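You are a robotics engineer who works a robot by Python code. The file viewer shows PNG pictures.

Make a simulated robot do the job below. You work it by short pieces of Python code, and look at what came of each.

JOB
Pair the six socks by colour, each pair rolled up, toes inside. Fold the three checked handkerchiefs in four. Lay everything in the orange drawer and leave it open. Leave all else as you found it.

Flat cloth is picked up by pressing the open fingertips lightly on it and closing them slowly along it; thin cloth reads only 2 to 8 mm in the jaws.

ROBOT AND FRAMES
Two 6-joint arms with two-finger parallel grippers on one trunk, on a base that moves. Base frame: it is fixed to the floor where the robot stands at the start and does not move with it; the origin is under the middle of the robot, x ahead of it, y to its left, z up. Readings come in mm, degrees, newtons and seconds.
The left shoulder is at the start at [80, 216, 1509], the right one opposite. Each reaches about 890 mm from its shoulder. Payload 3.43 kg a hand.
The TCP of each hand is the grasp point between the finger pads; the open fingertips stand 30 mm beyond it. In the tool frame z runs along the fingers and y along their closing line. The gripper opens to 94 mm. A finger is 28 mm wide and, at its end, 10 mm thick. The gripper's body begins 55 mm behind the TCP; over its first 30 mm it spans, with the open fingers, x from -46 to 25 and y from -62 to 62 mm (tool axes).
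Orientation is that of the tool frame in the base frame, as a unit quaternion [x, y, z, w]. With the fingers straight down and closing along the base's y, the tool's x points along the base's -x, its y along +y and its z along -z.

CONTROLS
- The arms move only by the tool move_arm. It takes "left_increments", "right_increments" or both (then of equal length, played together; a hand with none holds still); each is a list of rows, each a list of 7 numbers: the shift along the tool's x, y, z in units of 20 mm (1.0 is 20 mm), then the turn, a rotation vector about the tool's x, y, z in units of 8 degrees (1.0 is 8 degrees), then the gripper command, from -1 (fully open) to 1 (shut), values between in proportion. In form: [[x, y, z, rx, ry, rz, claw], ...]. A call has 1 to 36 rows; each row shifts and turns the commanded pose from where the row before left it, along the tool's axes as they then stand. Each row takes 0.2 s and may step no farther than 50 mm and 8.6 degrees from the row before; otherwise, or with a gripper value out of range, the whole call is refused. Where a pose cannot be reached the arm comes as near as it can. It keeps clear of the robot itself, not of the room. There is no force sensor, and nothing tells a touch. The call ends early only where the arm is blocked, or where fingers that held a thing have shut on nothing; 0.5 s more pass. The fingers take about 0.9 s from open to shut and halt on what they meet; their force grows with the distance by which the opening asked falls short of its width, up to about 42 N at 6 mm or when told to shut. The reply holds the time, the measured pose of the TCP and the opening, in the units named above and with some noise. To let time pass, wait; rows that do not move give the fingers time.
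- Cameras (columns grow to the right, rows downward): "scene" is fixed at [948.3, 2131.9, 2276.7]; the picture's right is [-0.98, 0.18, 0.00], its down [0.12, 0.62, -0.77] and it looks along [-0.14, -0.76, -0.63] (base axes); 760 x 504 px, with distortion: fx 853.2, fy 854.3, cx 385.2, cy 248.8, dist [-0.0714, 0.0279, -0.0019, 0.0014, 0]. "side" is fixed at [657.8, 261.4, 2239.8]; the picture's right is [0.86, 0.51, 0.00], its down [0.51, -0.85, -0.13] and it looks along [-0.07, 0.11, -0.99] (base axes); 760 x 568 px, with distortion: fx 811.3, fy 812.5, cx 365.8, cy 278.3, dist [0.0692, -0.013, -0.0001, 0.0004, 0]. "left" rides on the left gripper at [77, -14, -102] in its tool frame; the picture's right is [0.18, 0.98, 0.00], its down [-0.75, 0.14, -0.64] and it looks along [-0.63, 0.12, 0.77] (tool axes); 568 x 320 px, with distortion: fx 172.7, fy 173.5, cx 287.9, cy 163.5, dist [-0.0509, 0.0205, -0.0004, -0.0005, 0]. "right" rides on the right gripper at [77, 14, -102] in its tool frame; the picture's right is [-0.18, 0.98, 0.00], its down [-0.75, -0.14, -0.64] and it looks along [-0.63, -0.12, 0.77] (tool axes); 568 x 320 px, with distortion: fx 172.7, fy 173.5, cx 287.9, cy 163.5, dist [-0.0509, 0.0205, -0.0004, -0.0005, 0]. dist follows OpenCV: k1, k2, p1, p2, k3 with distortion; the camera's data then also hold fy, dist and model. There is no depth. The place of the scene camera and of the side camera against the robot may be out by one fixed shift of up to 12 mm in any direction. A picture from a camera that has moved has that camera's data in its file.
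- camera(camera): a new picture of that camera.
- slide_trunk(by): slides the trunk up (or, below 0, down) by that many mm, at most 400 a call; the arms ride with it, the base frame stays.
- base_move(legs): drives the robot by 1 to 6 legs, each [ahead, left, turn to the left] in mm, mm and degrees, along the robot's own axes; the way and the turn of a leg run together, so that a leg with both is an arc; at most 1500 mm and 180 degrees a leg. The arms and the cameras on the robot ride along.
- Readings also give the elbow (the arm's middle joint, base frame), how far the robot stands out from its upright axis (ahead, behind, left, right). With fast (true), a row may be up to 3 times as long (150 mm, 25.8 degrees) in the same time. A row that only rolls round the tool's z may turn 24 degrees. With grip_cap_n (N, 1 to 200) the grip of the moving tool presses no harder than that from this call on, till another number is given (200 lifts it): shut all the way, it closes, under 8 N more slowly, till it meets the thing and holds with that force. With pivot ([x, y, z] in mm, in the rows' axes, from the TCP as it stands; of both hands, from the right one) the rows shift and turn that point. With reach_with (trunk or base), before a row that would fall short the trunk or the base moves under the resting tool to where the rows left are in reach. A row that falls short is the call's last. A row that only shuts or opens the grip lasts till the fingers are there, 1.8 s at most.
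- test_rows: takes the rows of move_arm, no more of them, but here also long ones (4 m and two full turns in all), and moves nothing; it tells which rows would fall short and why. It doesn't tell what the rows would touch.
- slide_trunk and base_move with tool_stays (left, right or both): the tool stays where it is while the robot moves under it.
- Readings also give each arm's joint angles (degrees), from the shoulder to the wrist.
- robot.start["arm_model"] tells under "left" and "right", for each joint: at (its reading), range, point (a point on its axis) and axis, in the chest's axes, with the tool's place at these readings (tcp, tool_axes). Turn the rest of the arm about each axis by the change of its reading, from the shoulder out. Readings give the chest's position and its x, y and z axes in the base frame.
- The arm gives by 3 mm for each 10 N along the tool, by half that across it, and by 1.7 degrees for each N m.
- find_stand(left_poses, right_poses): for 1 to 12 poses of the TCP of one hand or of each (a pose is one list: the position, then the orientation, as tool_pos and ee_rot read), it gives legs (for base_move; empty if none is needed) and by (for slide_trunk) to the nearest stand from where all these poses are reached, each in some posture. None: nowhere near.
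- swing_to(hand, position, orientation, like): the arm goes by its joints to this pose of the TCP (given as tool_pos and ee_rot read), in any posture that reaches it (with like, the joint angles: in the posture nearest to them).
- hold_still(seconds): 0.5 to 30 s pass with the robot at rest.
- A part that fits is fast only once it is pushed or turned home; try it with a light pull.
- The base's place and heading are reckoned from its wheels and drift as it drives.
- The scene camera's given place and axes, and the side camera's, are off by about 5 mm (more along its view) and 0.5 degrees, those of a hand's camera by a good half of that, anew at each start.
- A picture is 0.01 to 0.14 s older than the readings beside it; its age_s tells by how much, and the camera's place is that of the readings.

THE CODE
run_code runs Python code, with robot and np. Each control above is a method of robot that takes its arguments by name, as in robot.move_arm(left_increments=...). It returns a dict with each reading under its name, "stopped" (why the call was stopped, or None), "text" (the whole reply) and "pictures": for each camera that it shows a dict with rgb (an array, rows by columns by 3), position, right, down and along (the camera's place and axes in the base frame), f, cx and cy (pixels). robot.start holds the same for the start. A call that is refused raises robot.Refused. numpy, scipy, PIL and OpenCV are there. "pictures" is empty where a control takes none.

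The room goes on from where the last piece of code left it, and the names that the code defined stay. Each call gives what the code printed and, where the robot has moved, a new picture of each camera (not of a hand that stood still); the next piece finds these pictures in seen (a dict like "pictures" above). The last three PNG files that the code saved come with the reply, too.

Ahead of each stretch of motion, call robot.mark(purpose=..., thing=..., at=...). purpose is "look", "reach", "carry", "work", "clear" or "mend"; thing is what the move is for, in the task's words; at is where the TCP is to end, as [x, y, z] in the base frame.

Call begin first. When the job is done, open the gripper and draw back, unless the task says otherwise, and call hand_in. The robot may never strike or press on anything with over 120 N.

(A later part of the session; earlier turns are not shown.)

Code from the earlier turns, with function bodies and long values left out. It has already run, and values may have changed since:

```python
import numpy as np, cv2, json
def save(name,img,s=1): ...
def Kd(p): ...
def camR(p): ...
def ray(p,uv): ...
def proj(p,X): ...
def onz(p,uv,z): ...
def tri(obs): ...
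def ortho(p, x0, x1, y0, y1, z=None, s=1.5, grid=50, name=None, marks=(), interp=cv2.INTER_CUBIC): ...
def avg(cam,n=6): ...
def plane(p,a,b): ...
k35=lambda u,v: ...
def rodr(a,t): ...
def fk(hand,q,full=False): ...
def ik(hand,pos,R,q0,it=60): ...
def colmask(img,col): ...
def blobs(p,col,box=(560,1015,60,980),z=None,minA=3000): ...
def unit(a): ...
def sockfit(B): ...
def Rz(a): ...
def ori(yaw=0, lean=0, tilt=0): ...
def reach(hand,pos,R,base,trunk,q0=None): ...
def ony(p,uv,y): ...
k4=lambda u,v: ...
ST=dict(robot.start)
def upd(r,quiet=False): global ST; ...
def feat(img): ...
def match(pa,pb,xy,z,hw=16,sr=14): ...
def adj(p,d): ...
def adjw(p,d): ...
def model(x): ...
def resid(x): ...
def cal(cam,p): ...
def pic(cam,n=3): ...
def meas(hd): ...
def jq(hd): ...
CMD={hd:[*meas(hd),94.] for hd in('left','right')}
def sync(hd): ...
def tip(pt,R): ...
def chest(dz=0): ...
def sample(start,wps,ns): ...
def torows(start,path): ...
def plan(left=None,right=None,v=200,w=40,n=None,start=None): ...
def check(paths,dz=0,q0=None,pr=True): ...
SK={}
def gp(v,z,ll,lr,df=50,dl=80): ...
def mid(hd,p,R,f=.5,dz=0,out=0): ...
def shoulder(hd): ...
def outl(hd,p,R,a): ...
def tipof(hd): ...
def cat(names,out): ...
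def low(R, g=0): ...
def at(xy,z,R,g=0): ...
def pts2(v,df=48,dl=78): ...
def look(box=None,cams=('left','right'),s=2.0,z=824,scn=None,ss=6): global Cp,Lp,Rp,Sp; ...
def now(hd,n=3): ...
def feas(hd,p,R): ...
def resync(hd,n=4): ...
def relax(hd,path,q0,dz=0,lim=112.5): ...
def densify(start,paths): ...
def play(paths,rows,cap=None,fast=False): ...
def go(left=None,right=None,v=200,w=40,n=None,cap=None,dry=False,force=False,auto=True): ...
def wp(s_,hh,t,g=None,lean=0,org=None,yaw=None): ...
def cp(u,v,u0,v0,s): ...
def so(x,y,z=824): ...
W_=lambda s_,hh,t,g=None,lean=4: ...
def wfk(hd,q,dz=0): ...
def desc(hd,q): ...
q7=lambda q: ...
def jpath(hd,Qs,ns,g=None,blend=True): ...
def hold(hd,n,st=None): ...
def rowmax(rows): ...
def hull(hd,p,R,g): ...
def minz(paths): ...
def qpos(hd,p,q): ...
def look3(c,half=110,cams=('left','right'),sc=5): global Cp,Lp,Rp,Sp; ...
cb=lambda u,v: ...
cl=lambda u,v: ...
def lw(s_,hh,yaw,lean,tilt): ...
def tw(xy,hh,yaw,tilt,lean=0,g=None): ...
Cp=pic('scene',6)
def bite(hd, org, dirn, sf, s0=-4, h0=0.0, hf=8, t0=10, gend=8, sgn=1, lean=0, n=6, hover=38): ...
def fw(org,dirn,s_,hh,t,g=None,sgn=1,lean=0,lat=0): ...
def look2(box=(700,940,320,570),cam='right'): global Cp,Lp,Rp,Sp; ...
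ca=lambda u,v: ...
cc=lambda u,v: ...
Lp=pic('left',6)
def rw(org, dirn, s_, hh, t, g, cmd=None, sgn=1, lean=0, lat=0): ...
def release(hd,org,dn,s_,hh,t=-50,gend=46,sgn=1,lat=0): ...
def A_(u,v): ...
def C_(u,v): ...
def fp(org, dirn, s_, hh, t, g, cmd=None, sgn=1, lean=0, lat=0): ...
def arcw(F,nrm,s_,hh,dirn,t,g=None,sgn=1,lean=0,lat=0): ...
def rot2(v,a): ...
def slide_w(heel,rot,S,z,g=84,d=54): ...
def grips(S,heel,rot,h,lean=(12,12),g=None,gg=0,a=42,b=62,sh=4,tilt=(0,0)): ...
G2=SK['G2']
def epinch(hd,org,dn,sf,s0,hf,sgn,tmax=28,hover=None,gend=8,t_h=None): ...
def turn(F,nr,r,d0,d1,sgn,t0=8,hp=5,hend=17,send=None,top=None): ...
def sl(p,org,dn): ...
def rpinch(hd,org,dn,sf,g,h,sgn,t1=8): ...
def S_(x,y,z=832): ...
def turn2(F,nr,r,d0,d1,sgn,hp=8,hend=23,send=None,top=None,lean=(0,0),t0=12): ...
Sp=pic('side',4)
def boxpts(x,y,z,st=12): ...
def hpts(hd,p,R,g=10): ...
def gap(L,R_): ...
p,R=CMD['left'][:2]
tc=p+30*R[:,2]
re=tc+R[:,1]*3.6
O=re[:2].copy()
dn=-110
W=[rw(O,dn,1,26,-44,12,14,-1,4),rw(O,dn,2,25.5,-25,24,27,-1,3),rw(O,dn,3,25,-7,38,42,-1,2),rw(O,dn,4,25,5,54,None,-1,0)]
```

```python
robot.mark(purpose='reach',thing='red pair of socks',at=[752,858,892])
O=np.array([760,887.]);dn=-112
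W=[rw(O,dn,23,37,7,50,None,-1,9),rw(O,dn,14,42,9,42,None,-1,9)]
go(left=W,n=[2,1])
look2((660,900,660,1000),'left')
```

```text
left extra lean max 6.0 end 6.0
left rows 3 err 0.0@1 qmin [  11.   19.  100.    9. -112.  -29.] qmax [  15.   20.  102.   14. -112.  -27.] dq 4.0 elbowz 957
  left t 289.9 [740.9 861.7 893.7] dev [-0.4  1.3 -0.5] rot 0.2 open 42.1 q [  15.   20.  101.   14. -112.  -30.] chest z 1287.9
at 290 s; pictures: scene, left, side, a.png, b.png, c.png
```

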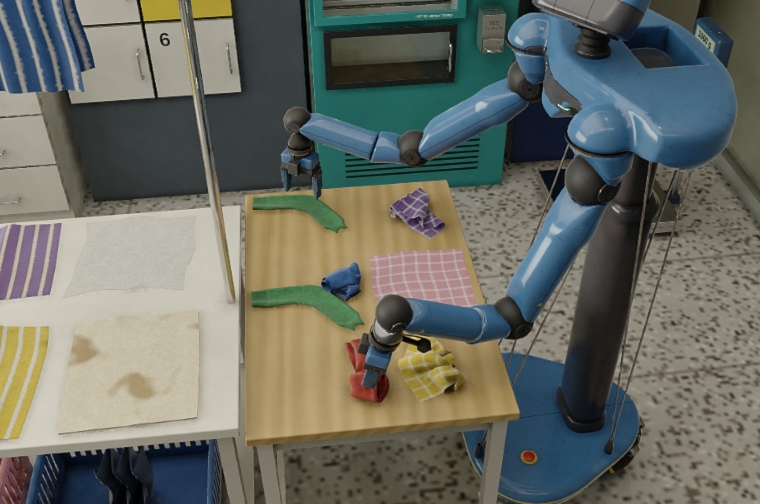

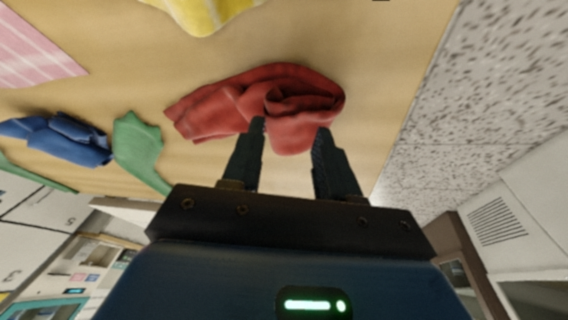

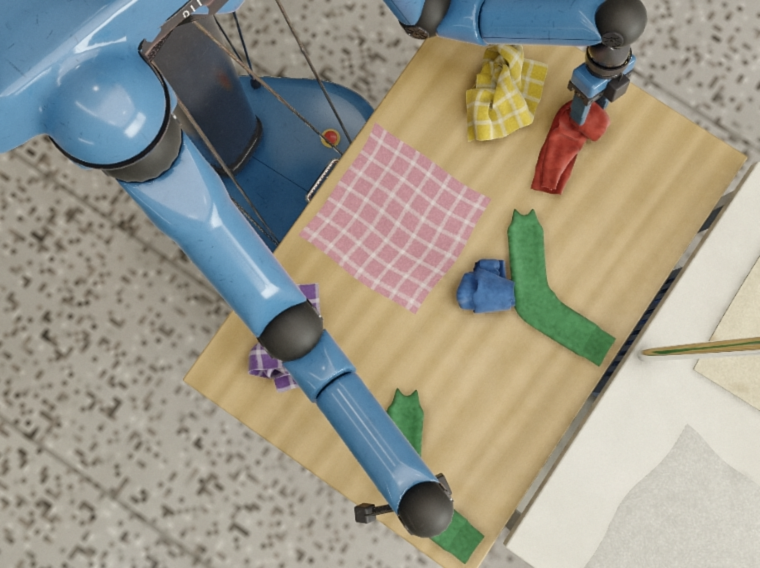

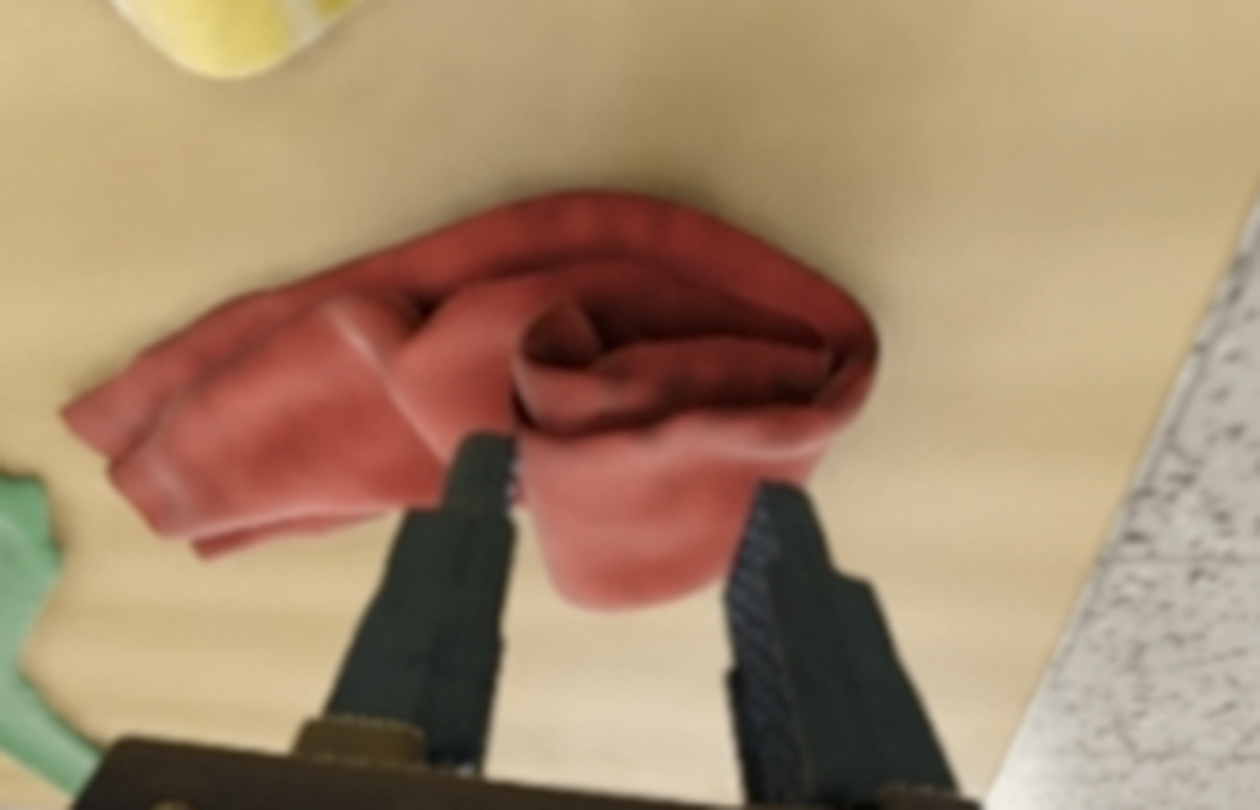

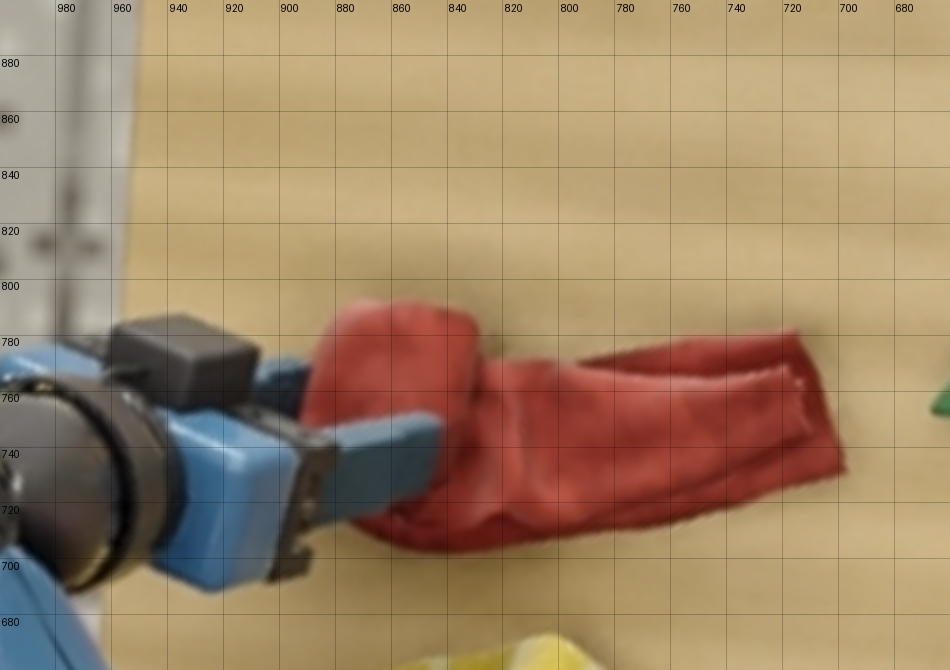

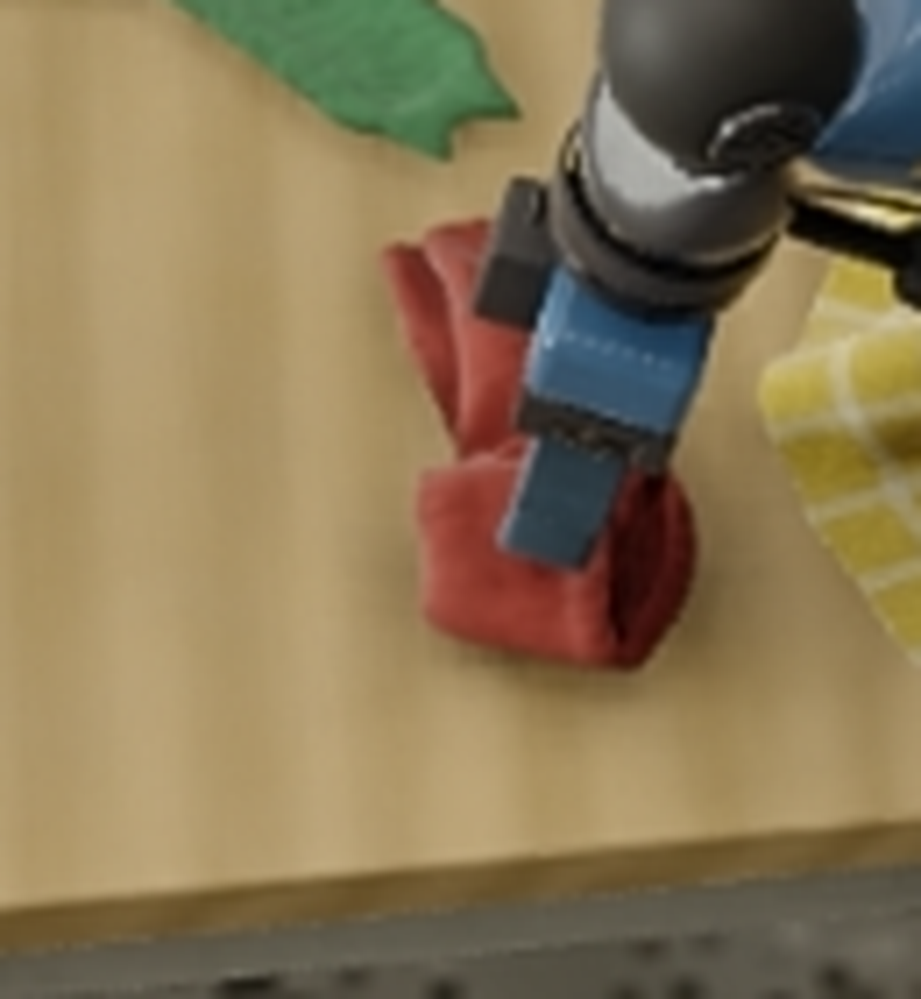

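```python
O=np.array([760,887.]);dn=-112
hf=9.5
tt=lambda g_:min(28,np.degrees(np.arcsin((hf+.7)/(g_+10))))
P=[fp(O,dn,28,40,10,36,sgn=-1),fp(O,dn,28,hf,tt(36),36,sgn=-1),fp(O,dn,28,hf,tt(24),24,sgn=-1),fp(O,dn,28,hf,tt(11),11,sgn=-1),fp(O,dn,28,hf,tt(8),8,sgn=-1)]
for dz in (0,40,80,120):
    print(dz,relax('left',P,jq('left'),dz)[1])
print([tt(g) for g in (36,24,11,8)])
```

```text
0 [12.   8.   9.5 13.5 15. ]
40 [3. 0. 0. 0. 0.]
80 [0. 0. 0. 0. 0.]
120 [0. 0. 0. 0. 0.]
[np.float64(12.811201051760706), np.float64(17.45760312372209), 28, 28]
at 290 s; pictures: none, as the robot has not moved
```

```python
print(G2);print(SK.keys() if isinstance(SK,dict) else SK)
print(SK)
for dz in (0,45):
    P=[slide_w(G2['heel'],0,G2,820.3),slide_w((770,240),-40,G2,820.3),slide_w((731,339),-81,G2,820.3)]
    print(dz,relax('right',P,jq('right'),dz)[1])
```

```text
{'heel': array([803.6, 127.1]), 'al': np.float64(-6.25232194550011), 'af': np.float64(-62.327269365479594), 'cuff': array([957.5, 110.2]), 'toe': array([725., 277.]), 'Ll': np.float64(154.76058698626989), 'Lf': np.float64(169.32958338174092), 'area': 19319}
dict_keys(['R1', 'R2', 'G1', 'G2', 'B1', 'B2'])
{'R1': {'heel': array([848.2, 781.4]), 'al': np.float64(-1.824983389549245), 'af': np.float64(-58.5373377606462), 'cuff': array([1003.1,  776.4]), 'toe': array([760.1, 925.2]), 'Ll': np.float64(155.03575322214775), 'Lf': np.float64(168.6747209391259), 'area': 19155}, 'R2': {'heel': array([814. , 256.4]), 'al': np.float64(-2.9044278666482795), 'af': np.float64(-59.998681504494336), 'cuff': array([969.6, 248.5]), 'toe': array([729.6, 402.5]), 'Ll': np.float64(155.8078978975645), 'Lf': np.float64(168.73188482947924), 'area': 19241}, 'G1': {'heel': array([832.9, 518.5]), 'al': np.float64(-1.095227074212534), 'af': np.float64(-57.579592039326194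), 'cuff': array([988.1, 515.5]), 'toe': array([742.4, 661. ]), 'Ll': np.float64(155.2759970031691), 'Lf': np.float64(168.86269797770632), 'area': 19252}, 'G2': {'heel': array([803.6, 127.1]), 'al': np.float64(-6.25232194550011), 'af': np.float64(-62.327269365479594), 'cuff': array([957.5, 110.2]), 'toe': array([725., 277.]), 'Ll': np.float64(154.76058698626989), 'Lf': np.float64(169.32958338174092), 'area': 19319}, 'B1': {'heel': array([834.4, 652.1]), 'al': np.float64(-6.765235963039985), 'af': np.float64(-63.70843495358885), 'cuff': array([987.6, 633.9]), 'toe': array([760.1, 802.4]), 'Ll': np.float64(154.2962694660326), 'Lf': np.float64(167.65760034117486), 'area': 18500}, 'B2': {'heel': array([818.4, 389.2]), 'al': np.float64(-5.94686305397345), 'af': np.float64(-62.94594977573415), 'cuff': array([972.8, 373.1]), 'toe': array([742.3, 538.2]), 'Ll': np.float64(155.17522698241112), 'Lf': np.float64(167.35468309153325), 'area': 18543}}
0 [0. 0. 0.]
45 [0. 0. 0.]
at 290 s; pictures: none, as the robot has not moved
```

```python
robot.mark(purpose='reach',thing='red pair of socks',at=[755,872,857])
r=robot.slide_trunk(by=45,tool_stays='left');upd(r);print(r['stopped'],ST['chest position'])
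print(meas('left')[0],CMD['left'][0]);resync('left');resync('right');o,Rb=chest()
print(CMD)
O=np.array([760,887.]);dn=-112
epinch('left',O,dn,28,-8,9.5,-1,hover=41)
look2((660,900,660,1000),'left')
```

```text
t 291.1 stopped: None
  left [740.5, 861.2, 893.4] open 42.1 q [15.4, 17.2, 0.0, 96.3, 13.8, -105.1, -31.4]
  right [817.5, 147.2, 947.5] open 84.5 q [19.6, 44.8, 0.0, 61.0, 0.2, -105.4, -76.3]
None [182.7, 576.4, 1333.4]
[740.5 861.2 893.4] [741.3 860.4 894.2]
{'left': [array([740.2, 860.3, 893. ]), array([[-0.9,  0.4,  0.2],
       [ 0.3,  0.9, -0.2],
       [-0.2, -0.1, -1. ]]), np.float64(42.0)], 'right': [array([817.3, 148. , 946.7]), array([[-0.6, -0.8,  0. ],
       [-0.8,  0.6,  0. ],
       [-0. , -0. , -1. ]]), np.float64(84.0)]}
left rows 5 err 0.2@2 qmin [  15.   23.   72.    8. -112.  -34.] qmax [  16.   29.   89.   11. -108.  -32.] dq 9.0 elbowz 1013
  left t 292.6 [758.3 885.  856.8] dev [-0.3  1.5  2. ] rot 0.4 open 36.1 q [  16.   29.   72.   11. -108.  -34.] chest z 1333.1
left rows 7 err 0.2@1 qmin [  17.   30.   58.   13. -111.  -36.] qmax [  20.   35.   70.   22. -108.  -34.] dq 4.0 elbowz 1037
  left t 294.8 [756.2 878.8 856.1] dev [0.1 1.4 2. ] rot 0.5 open 6.5 q [  20.   34.   60.   22. -111.  -36.] chest z 1333.1
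at 295 s; pictures: scene, right, left, side, a.png, b.png, c.png
```

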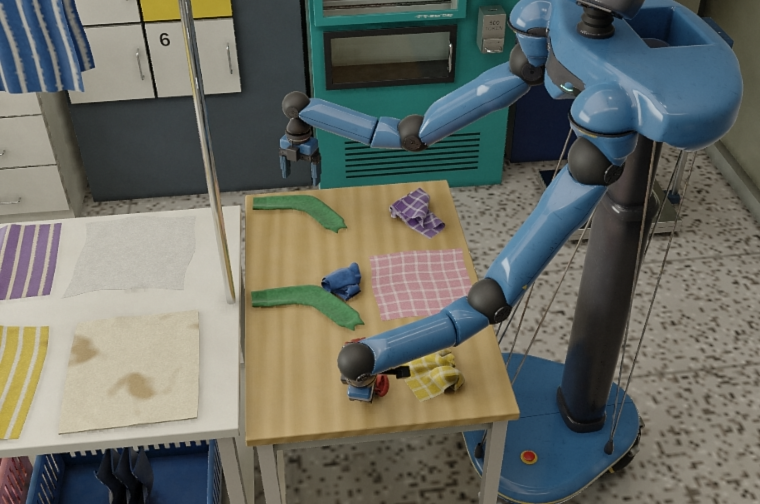

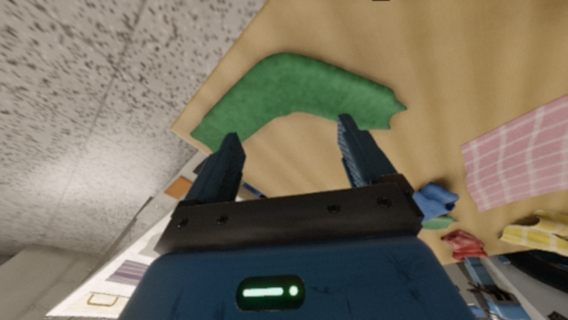

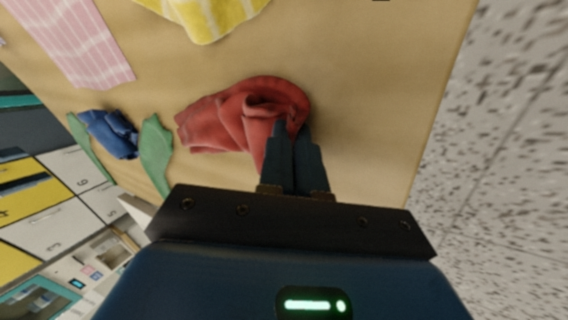

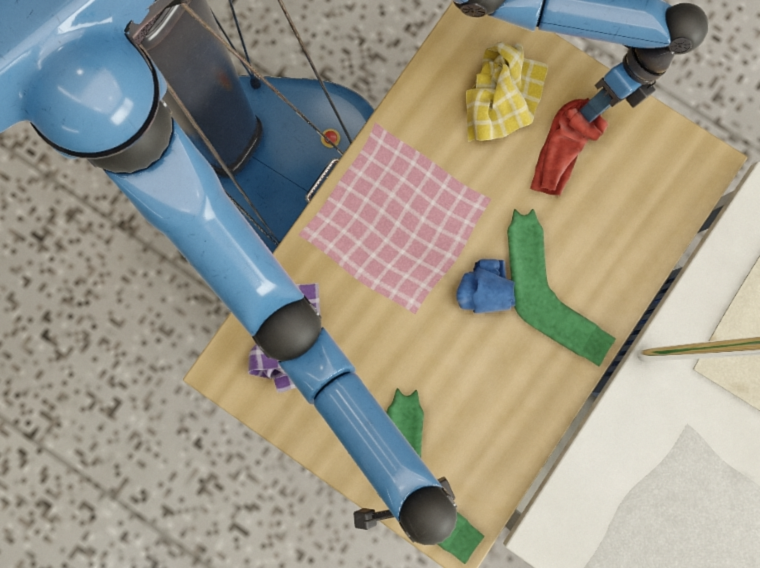

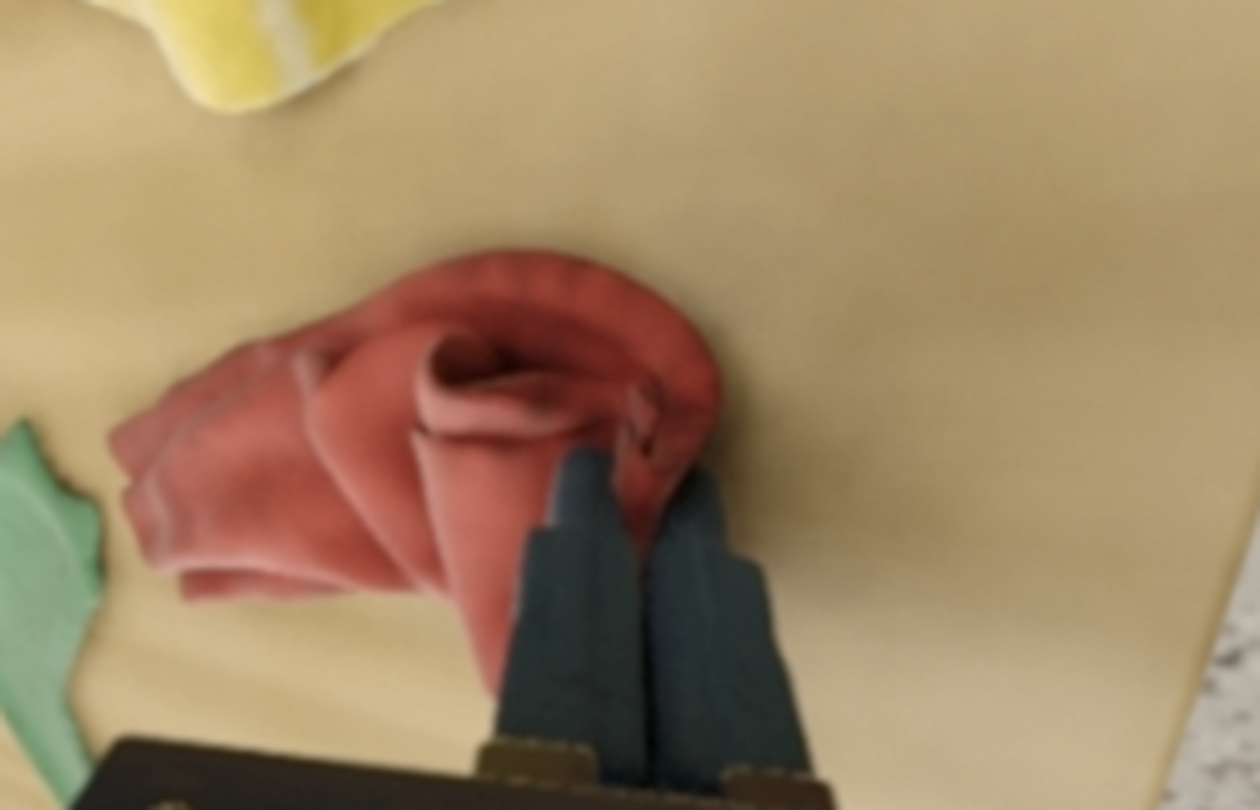

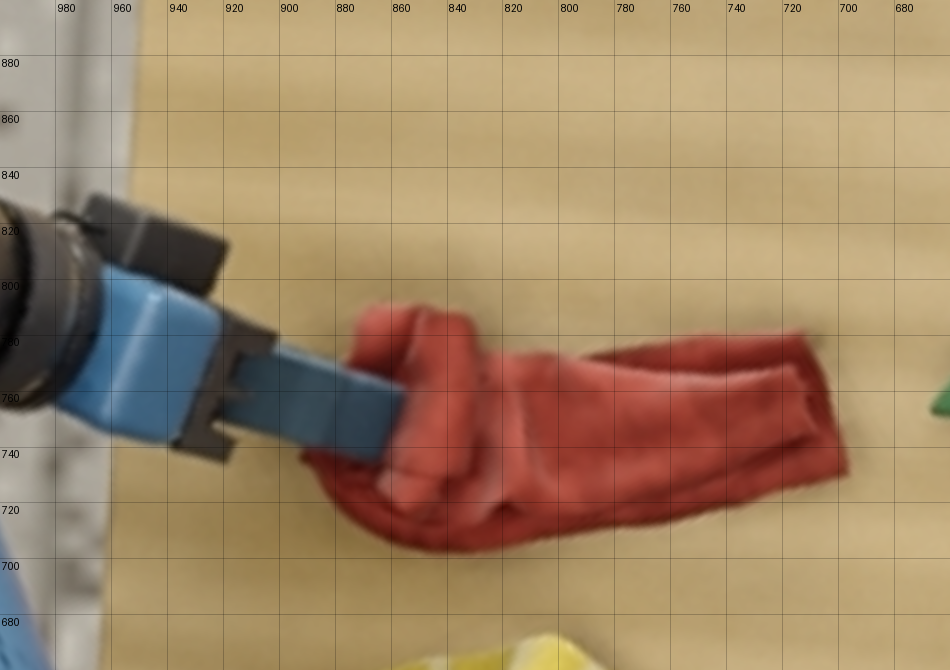

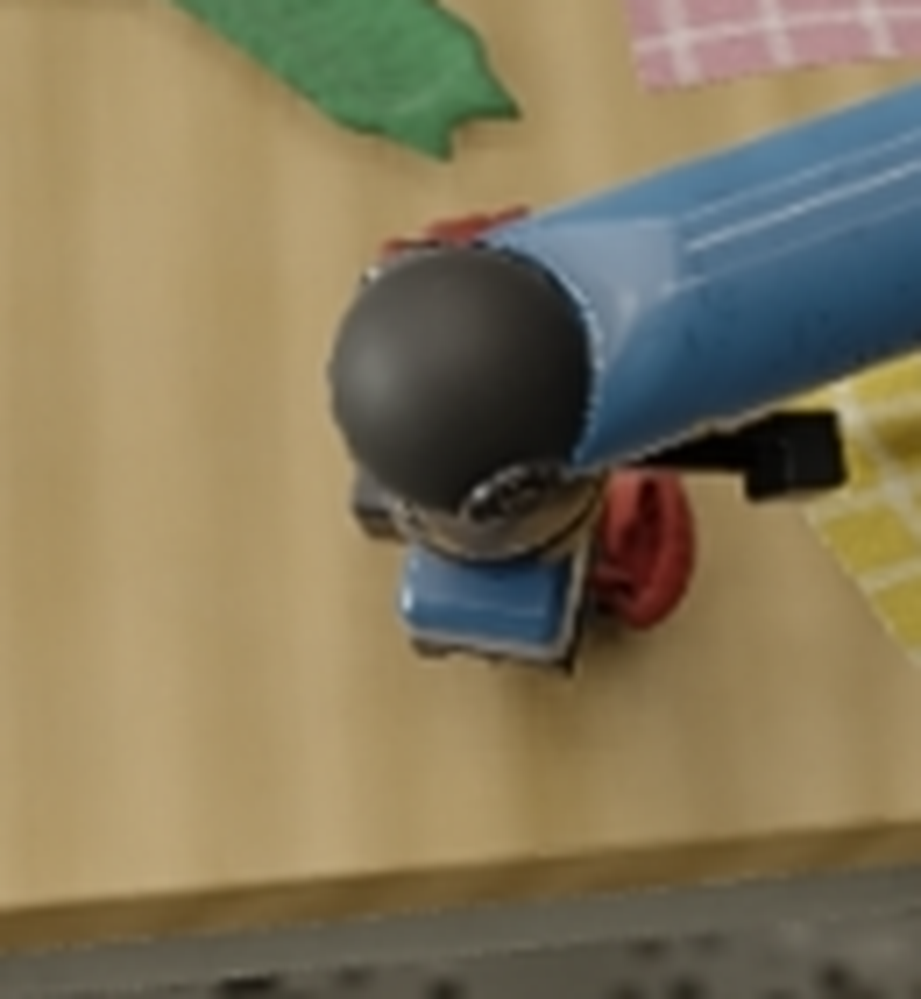

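```python
robot.mark(purpose='work',thing='red pair of socks',at=[738,755,863])
F=np.array([745.5,822.]);nr=-97
W=turn2(F,nr,43,-112,-87,-1,hp=9,hend=24,send=45,t0=20)
go(left=W,n=[2,2,3,3,2])
look2((660,900,660,1000),'left')
```

```text
left rows 13 err 0.0@0 qmin [ -20.   20.   65.  -46. -112.  -33.] qmax [  18.   31.   92.   18. -109.   15.] dq 9.0 elbowz 1006
  left t 297.8 [741.7 755.2 865.6] dev [0.5 0.1 1.5] rot 0.6 open 6.1 q [ -20.   27.   65.  -46. -109.   16.] chest z 1333.1
at 298 s; pictures: scene, left, side, a.png, b.png, c.png
```

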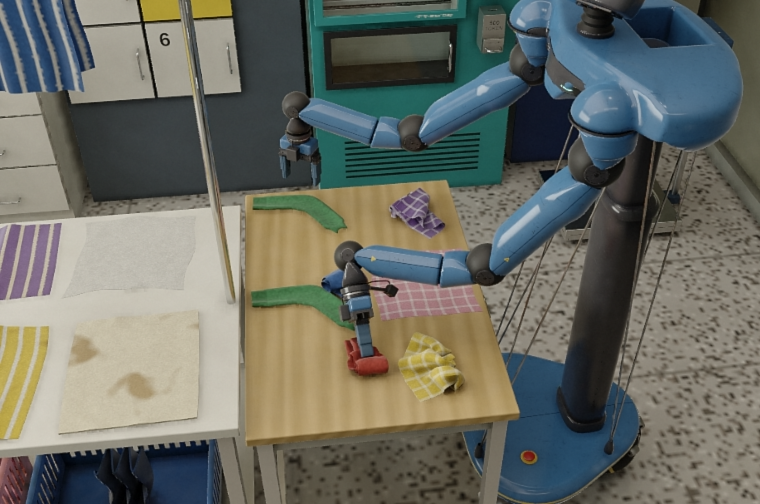

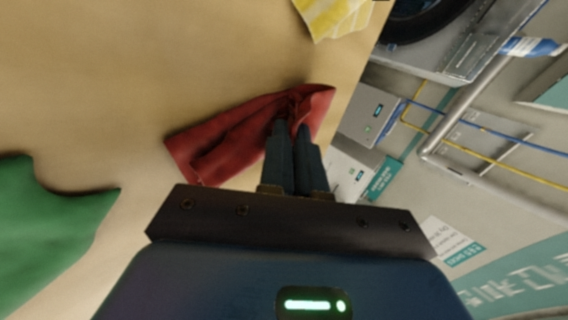

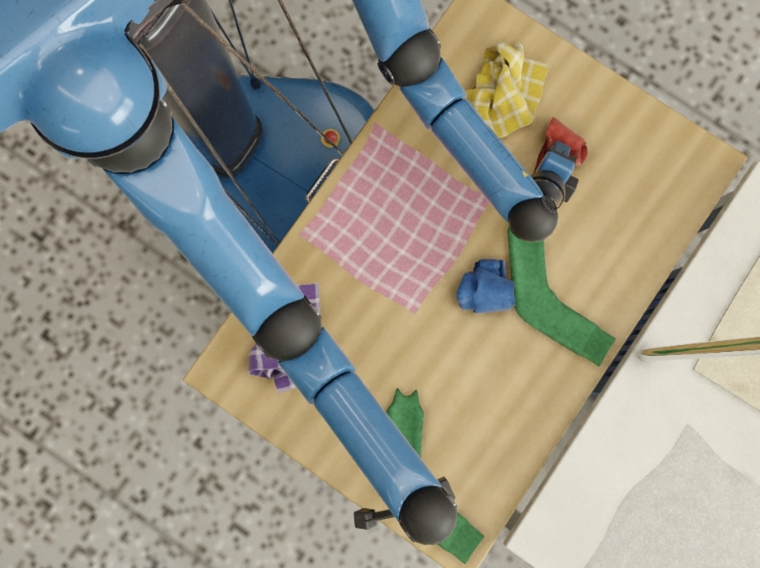

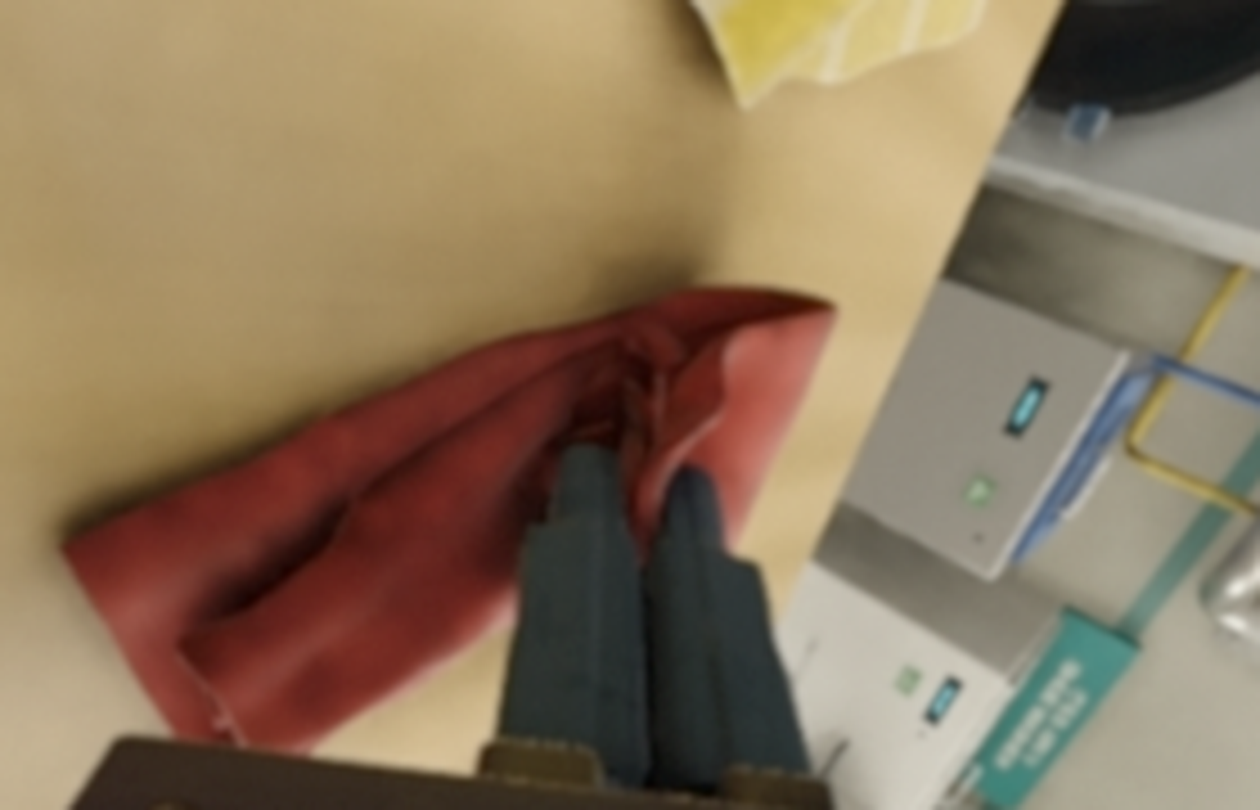

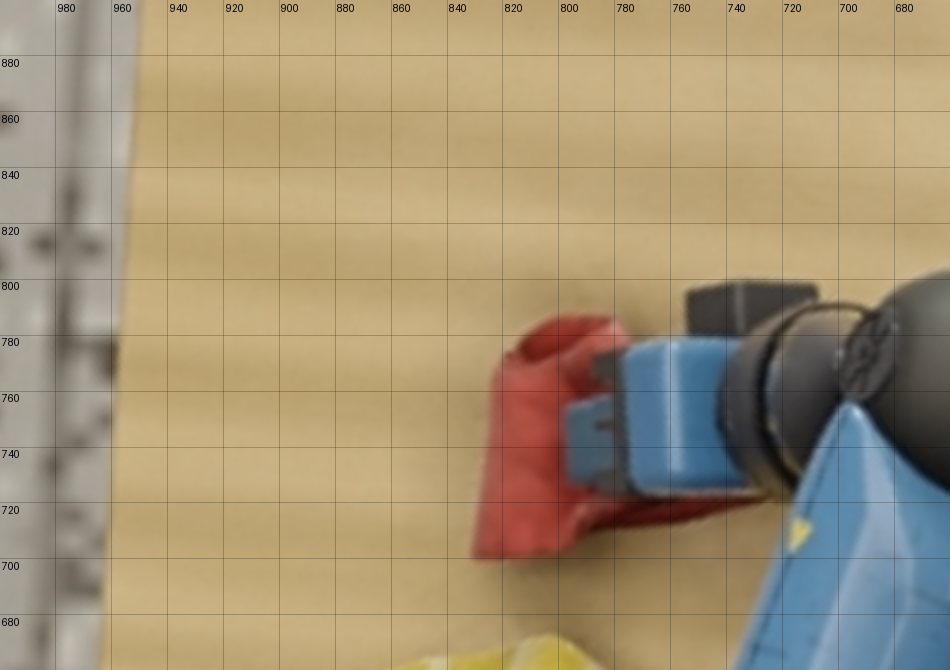

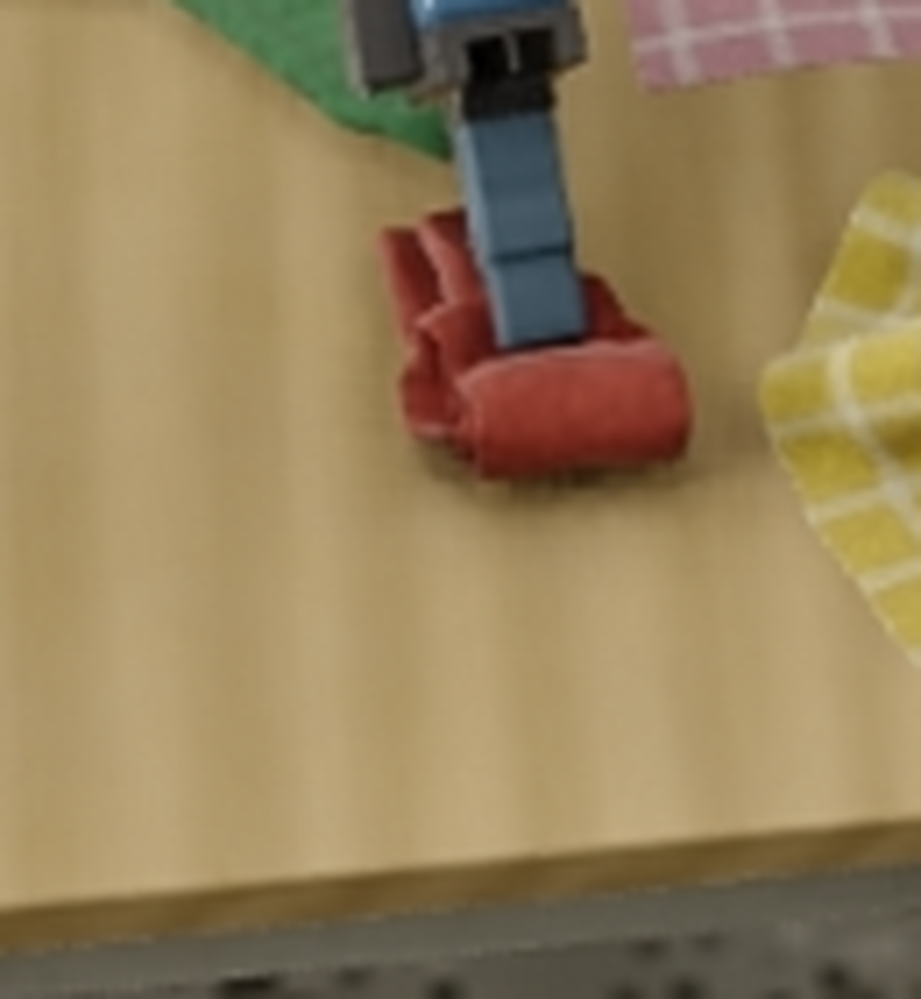

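```python
print(tri([(Sp,S_(700,830)),(Lp,A_(835,305))]))
print(tri([(Sp,S_(700,830)),(Cp,C_(690,410))]))
print(tri([(Sp,S_(768,823)),(Cp,C_(478,420))]))
for uv in [(482,478),(600,468),(680,450)]:print(uv,[onz(Cp,C_(*uv),z).round(1) for z in (824,830)])
for uv in [(462,382),(560,352),(660,340),(380,232),(425,215)]:print(uv,[onz(Cp,C_(*uv),z).round(1) for z in (824,850,860)])
print(onz(Lp,A_(62,548),823))
p,R=meas('left');print(p+30*R[:,2])
```

```text
(array([699.8, 821.9, 851.8]), [np.float64(0.4), np.float64(0.4)])
(array([699.1, 822.4, 850.8]), [np.float64(0.3), np.float64(0.3)])
(array([766.3, 815. , 851.9]), [np.float64(0.2), np.float64(0.2)])
(482, 478) [array([765.4, 814.7, 824. ]), array([766.2, 820.1, 830. ])]
(600, 468) [array([727.4, 817.5, 824. ]), array([728.3, 822.9, 830. ])]
(680, 450) [array([700.6, 814.6, 824. ]), array([701.6, 820. , 830. ])]
(462, 382) [array([765.1, 772.1, 824. ]), array([768.3, 796.1, 850. ]), array([769.5, 805.4, 860. ])]
(560, 352) [array([731.3, 764.8, 824. ]), array([735.1, 789. , 850. ]), array([736.6, 798.3, 860. ])]
(660, 340) [array([698.1, 765.6, 824. ]), array([702.5, 789.8, 850. ]), array([704.2, 799.1, 860. ])]
(380, 232) [array([781.3, 699.4, 824. ]), array([784.2, 724.8, 850. ]), array([785.3, 734.6, 860. ])]
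(425, 215) [array([765.2, 694.4, 824. ]), array([768.4, 719.8, 850. ]), array([769.6, 729.6, 860. ])]
[733.3 692.6 823. ]
[740.6 777.6 845.6]
at 298 s; pictures: none, as the robot has not moved
```

```python
robot.mark(purpose='clear',thing='red pair of socks',at=[741,745,895])
E=np.array([740.6,777.]);de=-87
W=[fw(E,de,5,22.5,-49,None,-1),fp(E,de,9,19.5,-48,16,18,-1),fp(E,de,17,21,-47,24,26,-1),fp(E,de,28,31,-42,32,None,-1),fp(E,de,34,50,-28,36,None,-1)]
go(left=W,n=[1,2,2,2,2])
look2((660,900,620,960),'left')
```

```text
left extra lean max 6.0 end 6.0
left rows 9 err 0.3@5 qmin [ -21.   22.   63.  -46. -112.   10.] qmax [ -16.   28.   89.  -30. -109.   17.] dq 10.0 elbowz 1010
  left t 300.5 [739.5 746.5 906.4] dev [-0.   1.5  1.4] rot 0.4 open 36.4 q [ -16.   22.   89.  -30. -112.   10.] chest z 1333.1
at 301 s; pictures: scene, left, side, a.png, b.png, c.png
```

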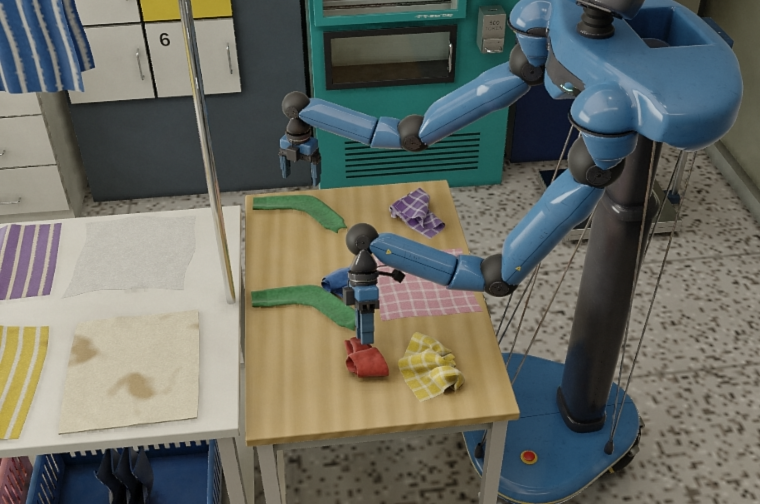

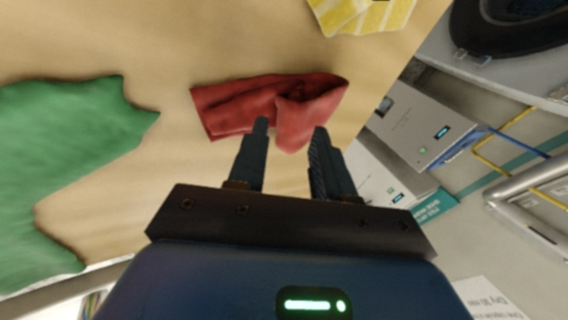

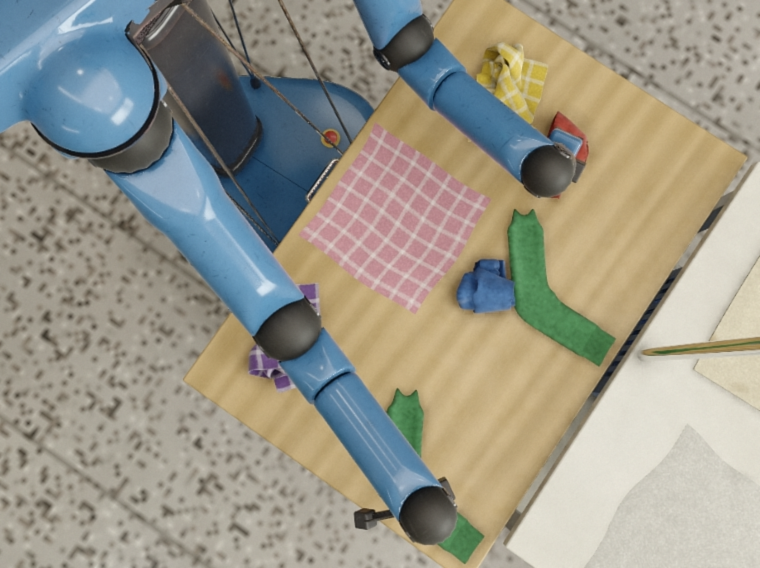

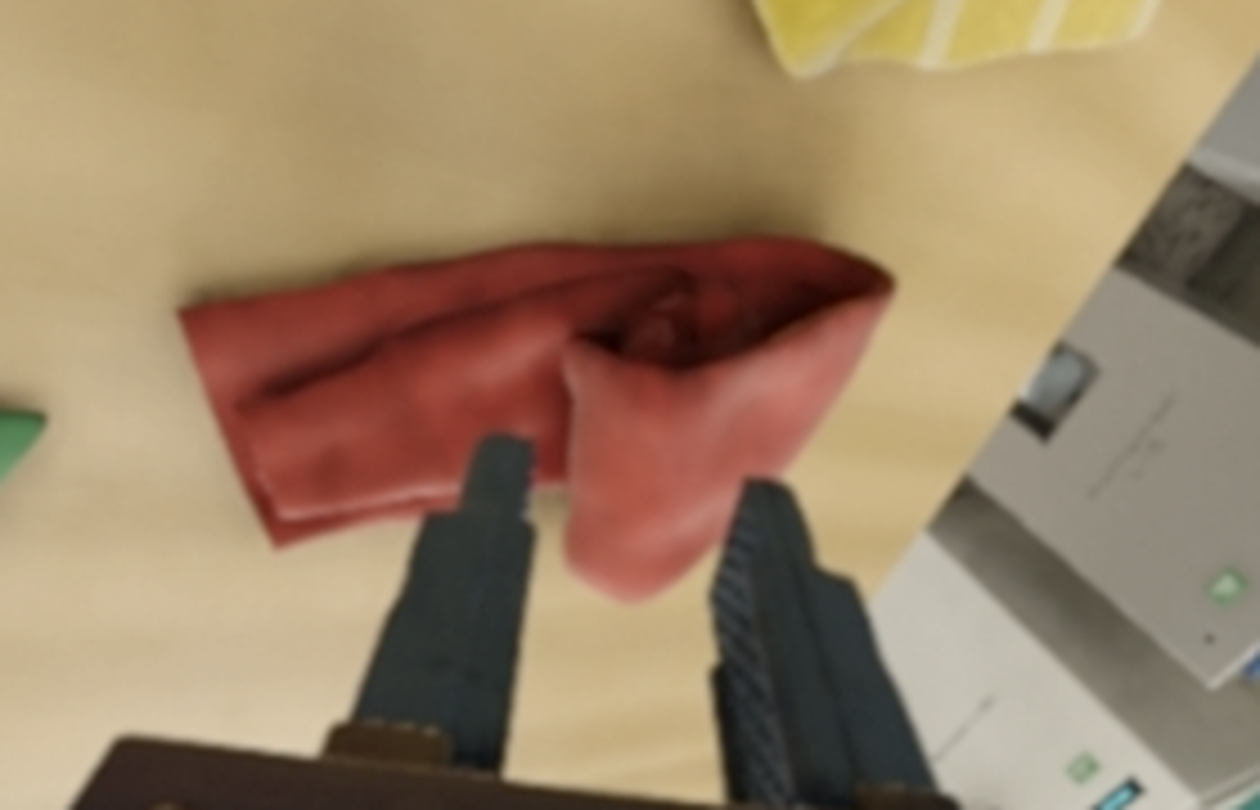

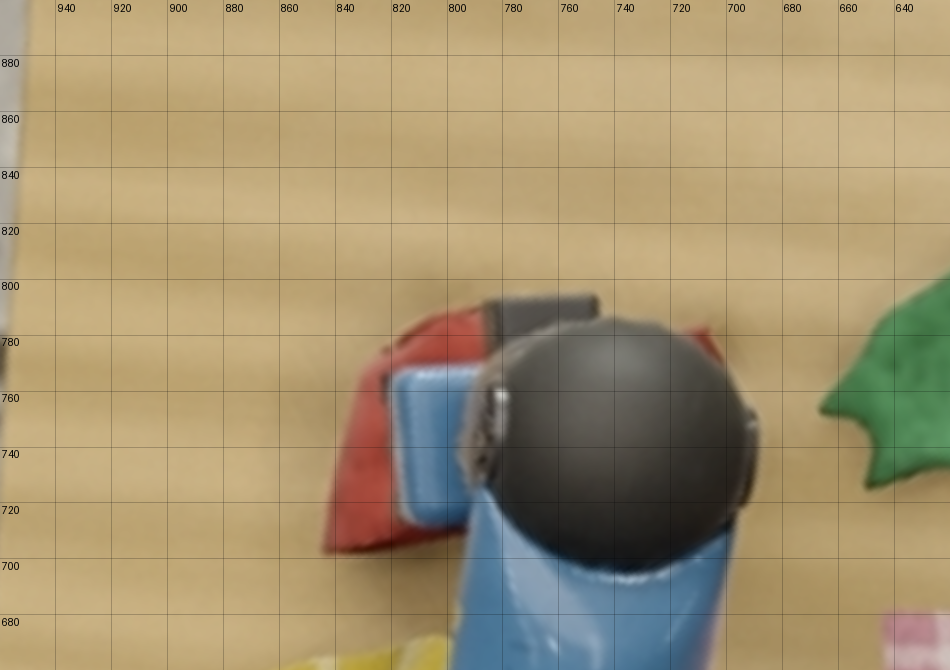

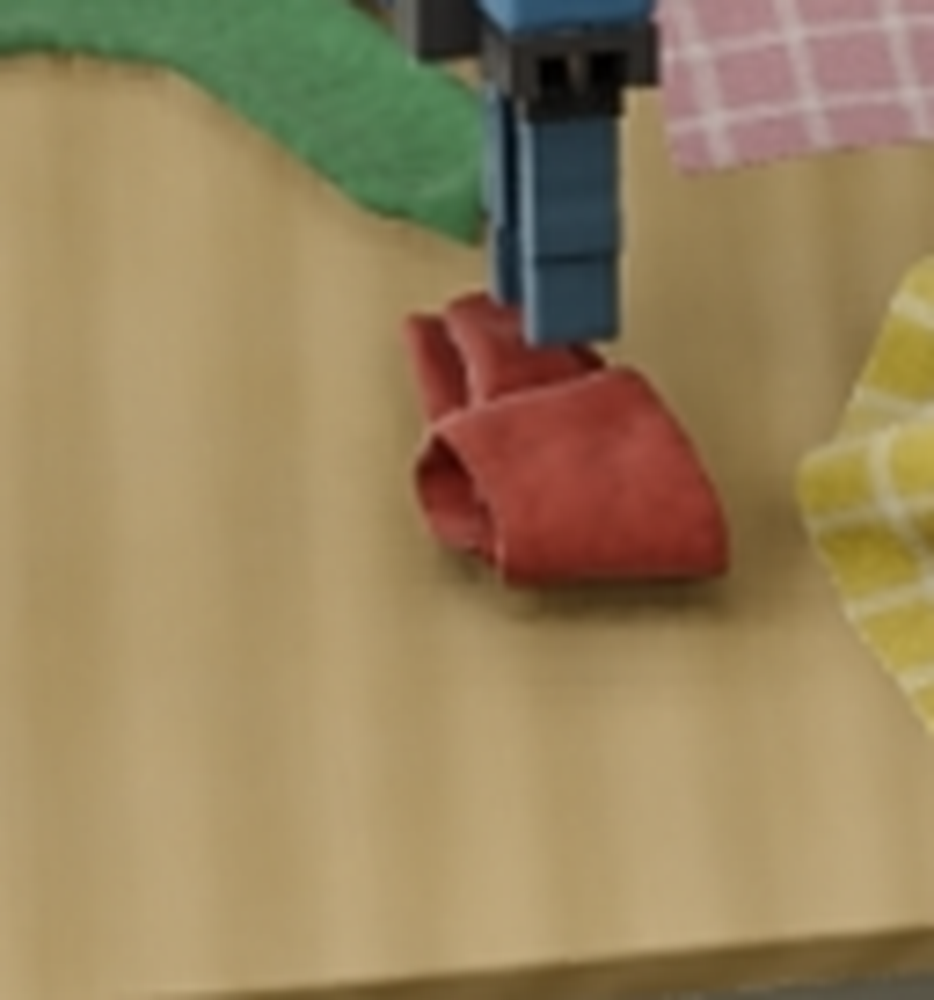

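```python
print('rear near',tri([(Sp,S_(702,845)),(Lp,A_(895,285)),(Cp,C_(727,560))]))
print('front near',tri([(Lp,A_(568,345)),(Cp,C_(630,368))]))
print('front far',tri([(Lp,A_(570,560)),(Cp,C_(432,428))]))
print('top far',tri([(Lp,A_(630,602)),(Cp,C_(440,435))]))
for uv in [(505,585),(610,580),(720,573)]:print(uv,[onz(Cp,C_(*uv),z).round(1) for z in (824,830,838)])
print('rear far',tri([(Sp,S_(770,830)),(Cp,C_(505,560))]))
print(onz(Lp,A_(178,312),823),onz(Lp,A_(275,548),823))
p=Lp;save('a.png',np.clip(255*(p['rgb'][60:165,240:360]/255.)**.55,0,255),9)
```

```text
rear near (array([702.6, 840.2, 845.3]), [np.float64(1.2), np.float64(2.1), np.float64(1.2)])
front near (array([719.9, 757.3, 849.5]), [np.float64(2.9), np.float64(2.9)])
front far (array([782. , 772.5, 847.7]), [np.float64(1.3), np.float64(1.3)])
top far (array([783.4, 785.7, 860.6]), [np.float64(1.4), np.float64(1.4)])
(505, 585) [array([768. , 819.6, 824. ]), array([768.8, 825. , 830. ]), array([769.7, 832.1, 838. ])]
(610, 580) [array([735.5, 823.6, 824. ]), array([736.4, 829. , 830. ]), array([737.5, 836.1, 838. ])]
(720, 573) [array([701.2, 827.1, 824. ]), array([702.2, 832.5, 830. ]), array([703.6, 839.6, 838. ])]
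rear far (array([768.9, 825.8, 842.4]), [np.float64(0.3), np.float64(0.3)])
[733.1 691.2 823. ] [790.  706.8 823. ]
at 301 s; pictures: a.png
```

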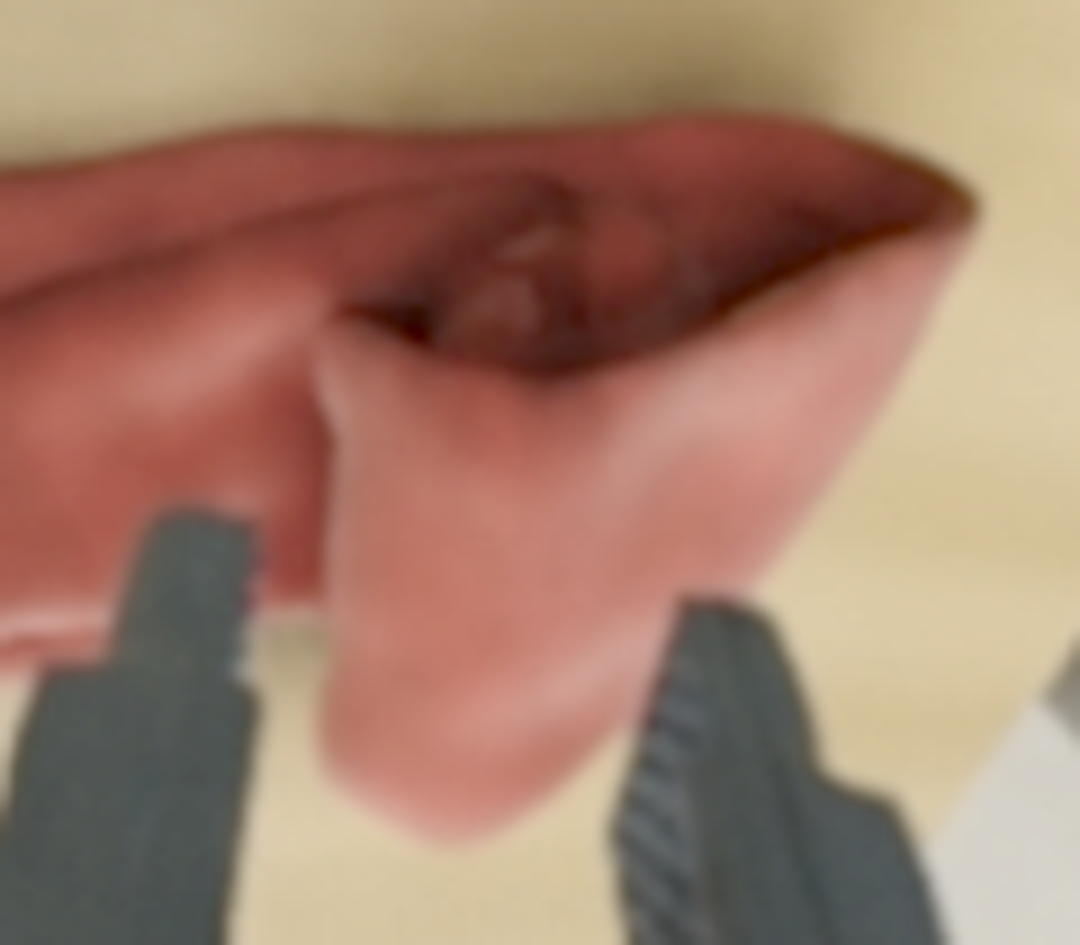

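```python
robot.mark(purpose='reach',thing='red pair of socks',at=[740,820,860])
O=np.array([743,830.]);dn=-96
go(left=[fp(O,dn,55,56,-7,38,sgn=-1),fp(O,dn,30,48,10,39,sgn=-1)],n=[3,3])
epinch('left',O,dn,30,-9,12.5,-1)
look2((660,900,620,960),'left')
```

```text
left extra lean max 4.5 end 3.0
left rows 6 err 0.0@1 qmin [ -12.   19.   92.  -23. -112.  -11.] qmax [  10.   21.   98.   11. -112.    6.] dq 7.0 elbowz 1002
  left t 302.5 [741.2 824.9 895.1] dev [0.3 0.5 0.9] rot 0.5 open 39.4 q [  10.   21.   92.   11. -112.  -10.] chest z 1333.1
left rows 3 err 0.0@1 qmin [  10.   21.   81.   13. -111.  -12.] qmax [  12.   23.   89.   16. -108.  -11.] dq 4.0 elbowz 1010
  left t 303.6 [742.8 827.5 859.6] dev [0.1 0.6 3.5] rot 0.1 open 39.6 q [  12.   23.   82.   16. -108.  -12.] chest z 1333.1
left rows 7 err 0.2@4 qmin [  13.   23.   76.   19. -109.  -13.] qmax [  16.   24.   80.   28. -108.  -13.] dq 3.0 elbowz 1014
  left t 305.5 [742.5 820.1 860.1] dev [0.8 2.4 3. ] rot 0.4 open 8.2 q [  16.   24.   77.   28. -109.  -13.] chest z 1333.1
at 306 s; pictures: scene, left, side, a.png, b.png, c.png
```

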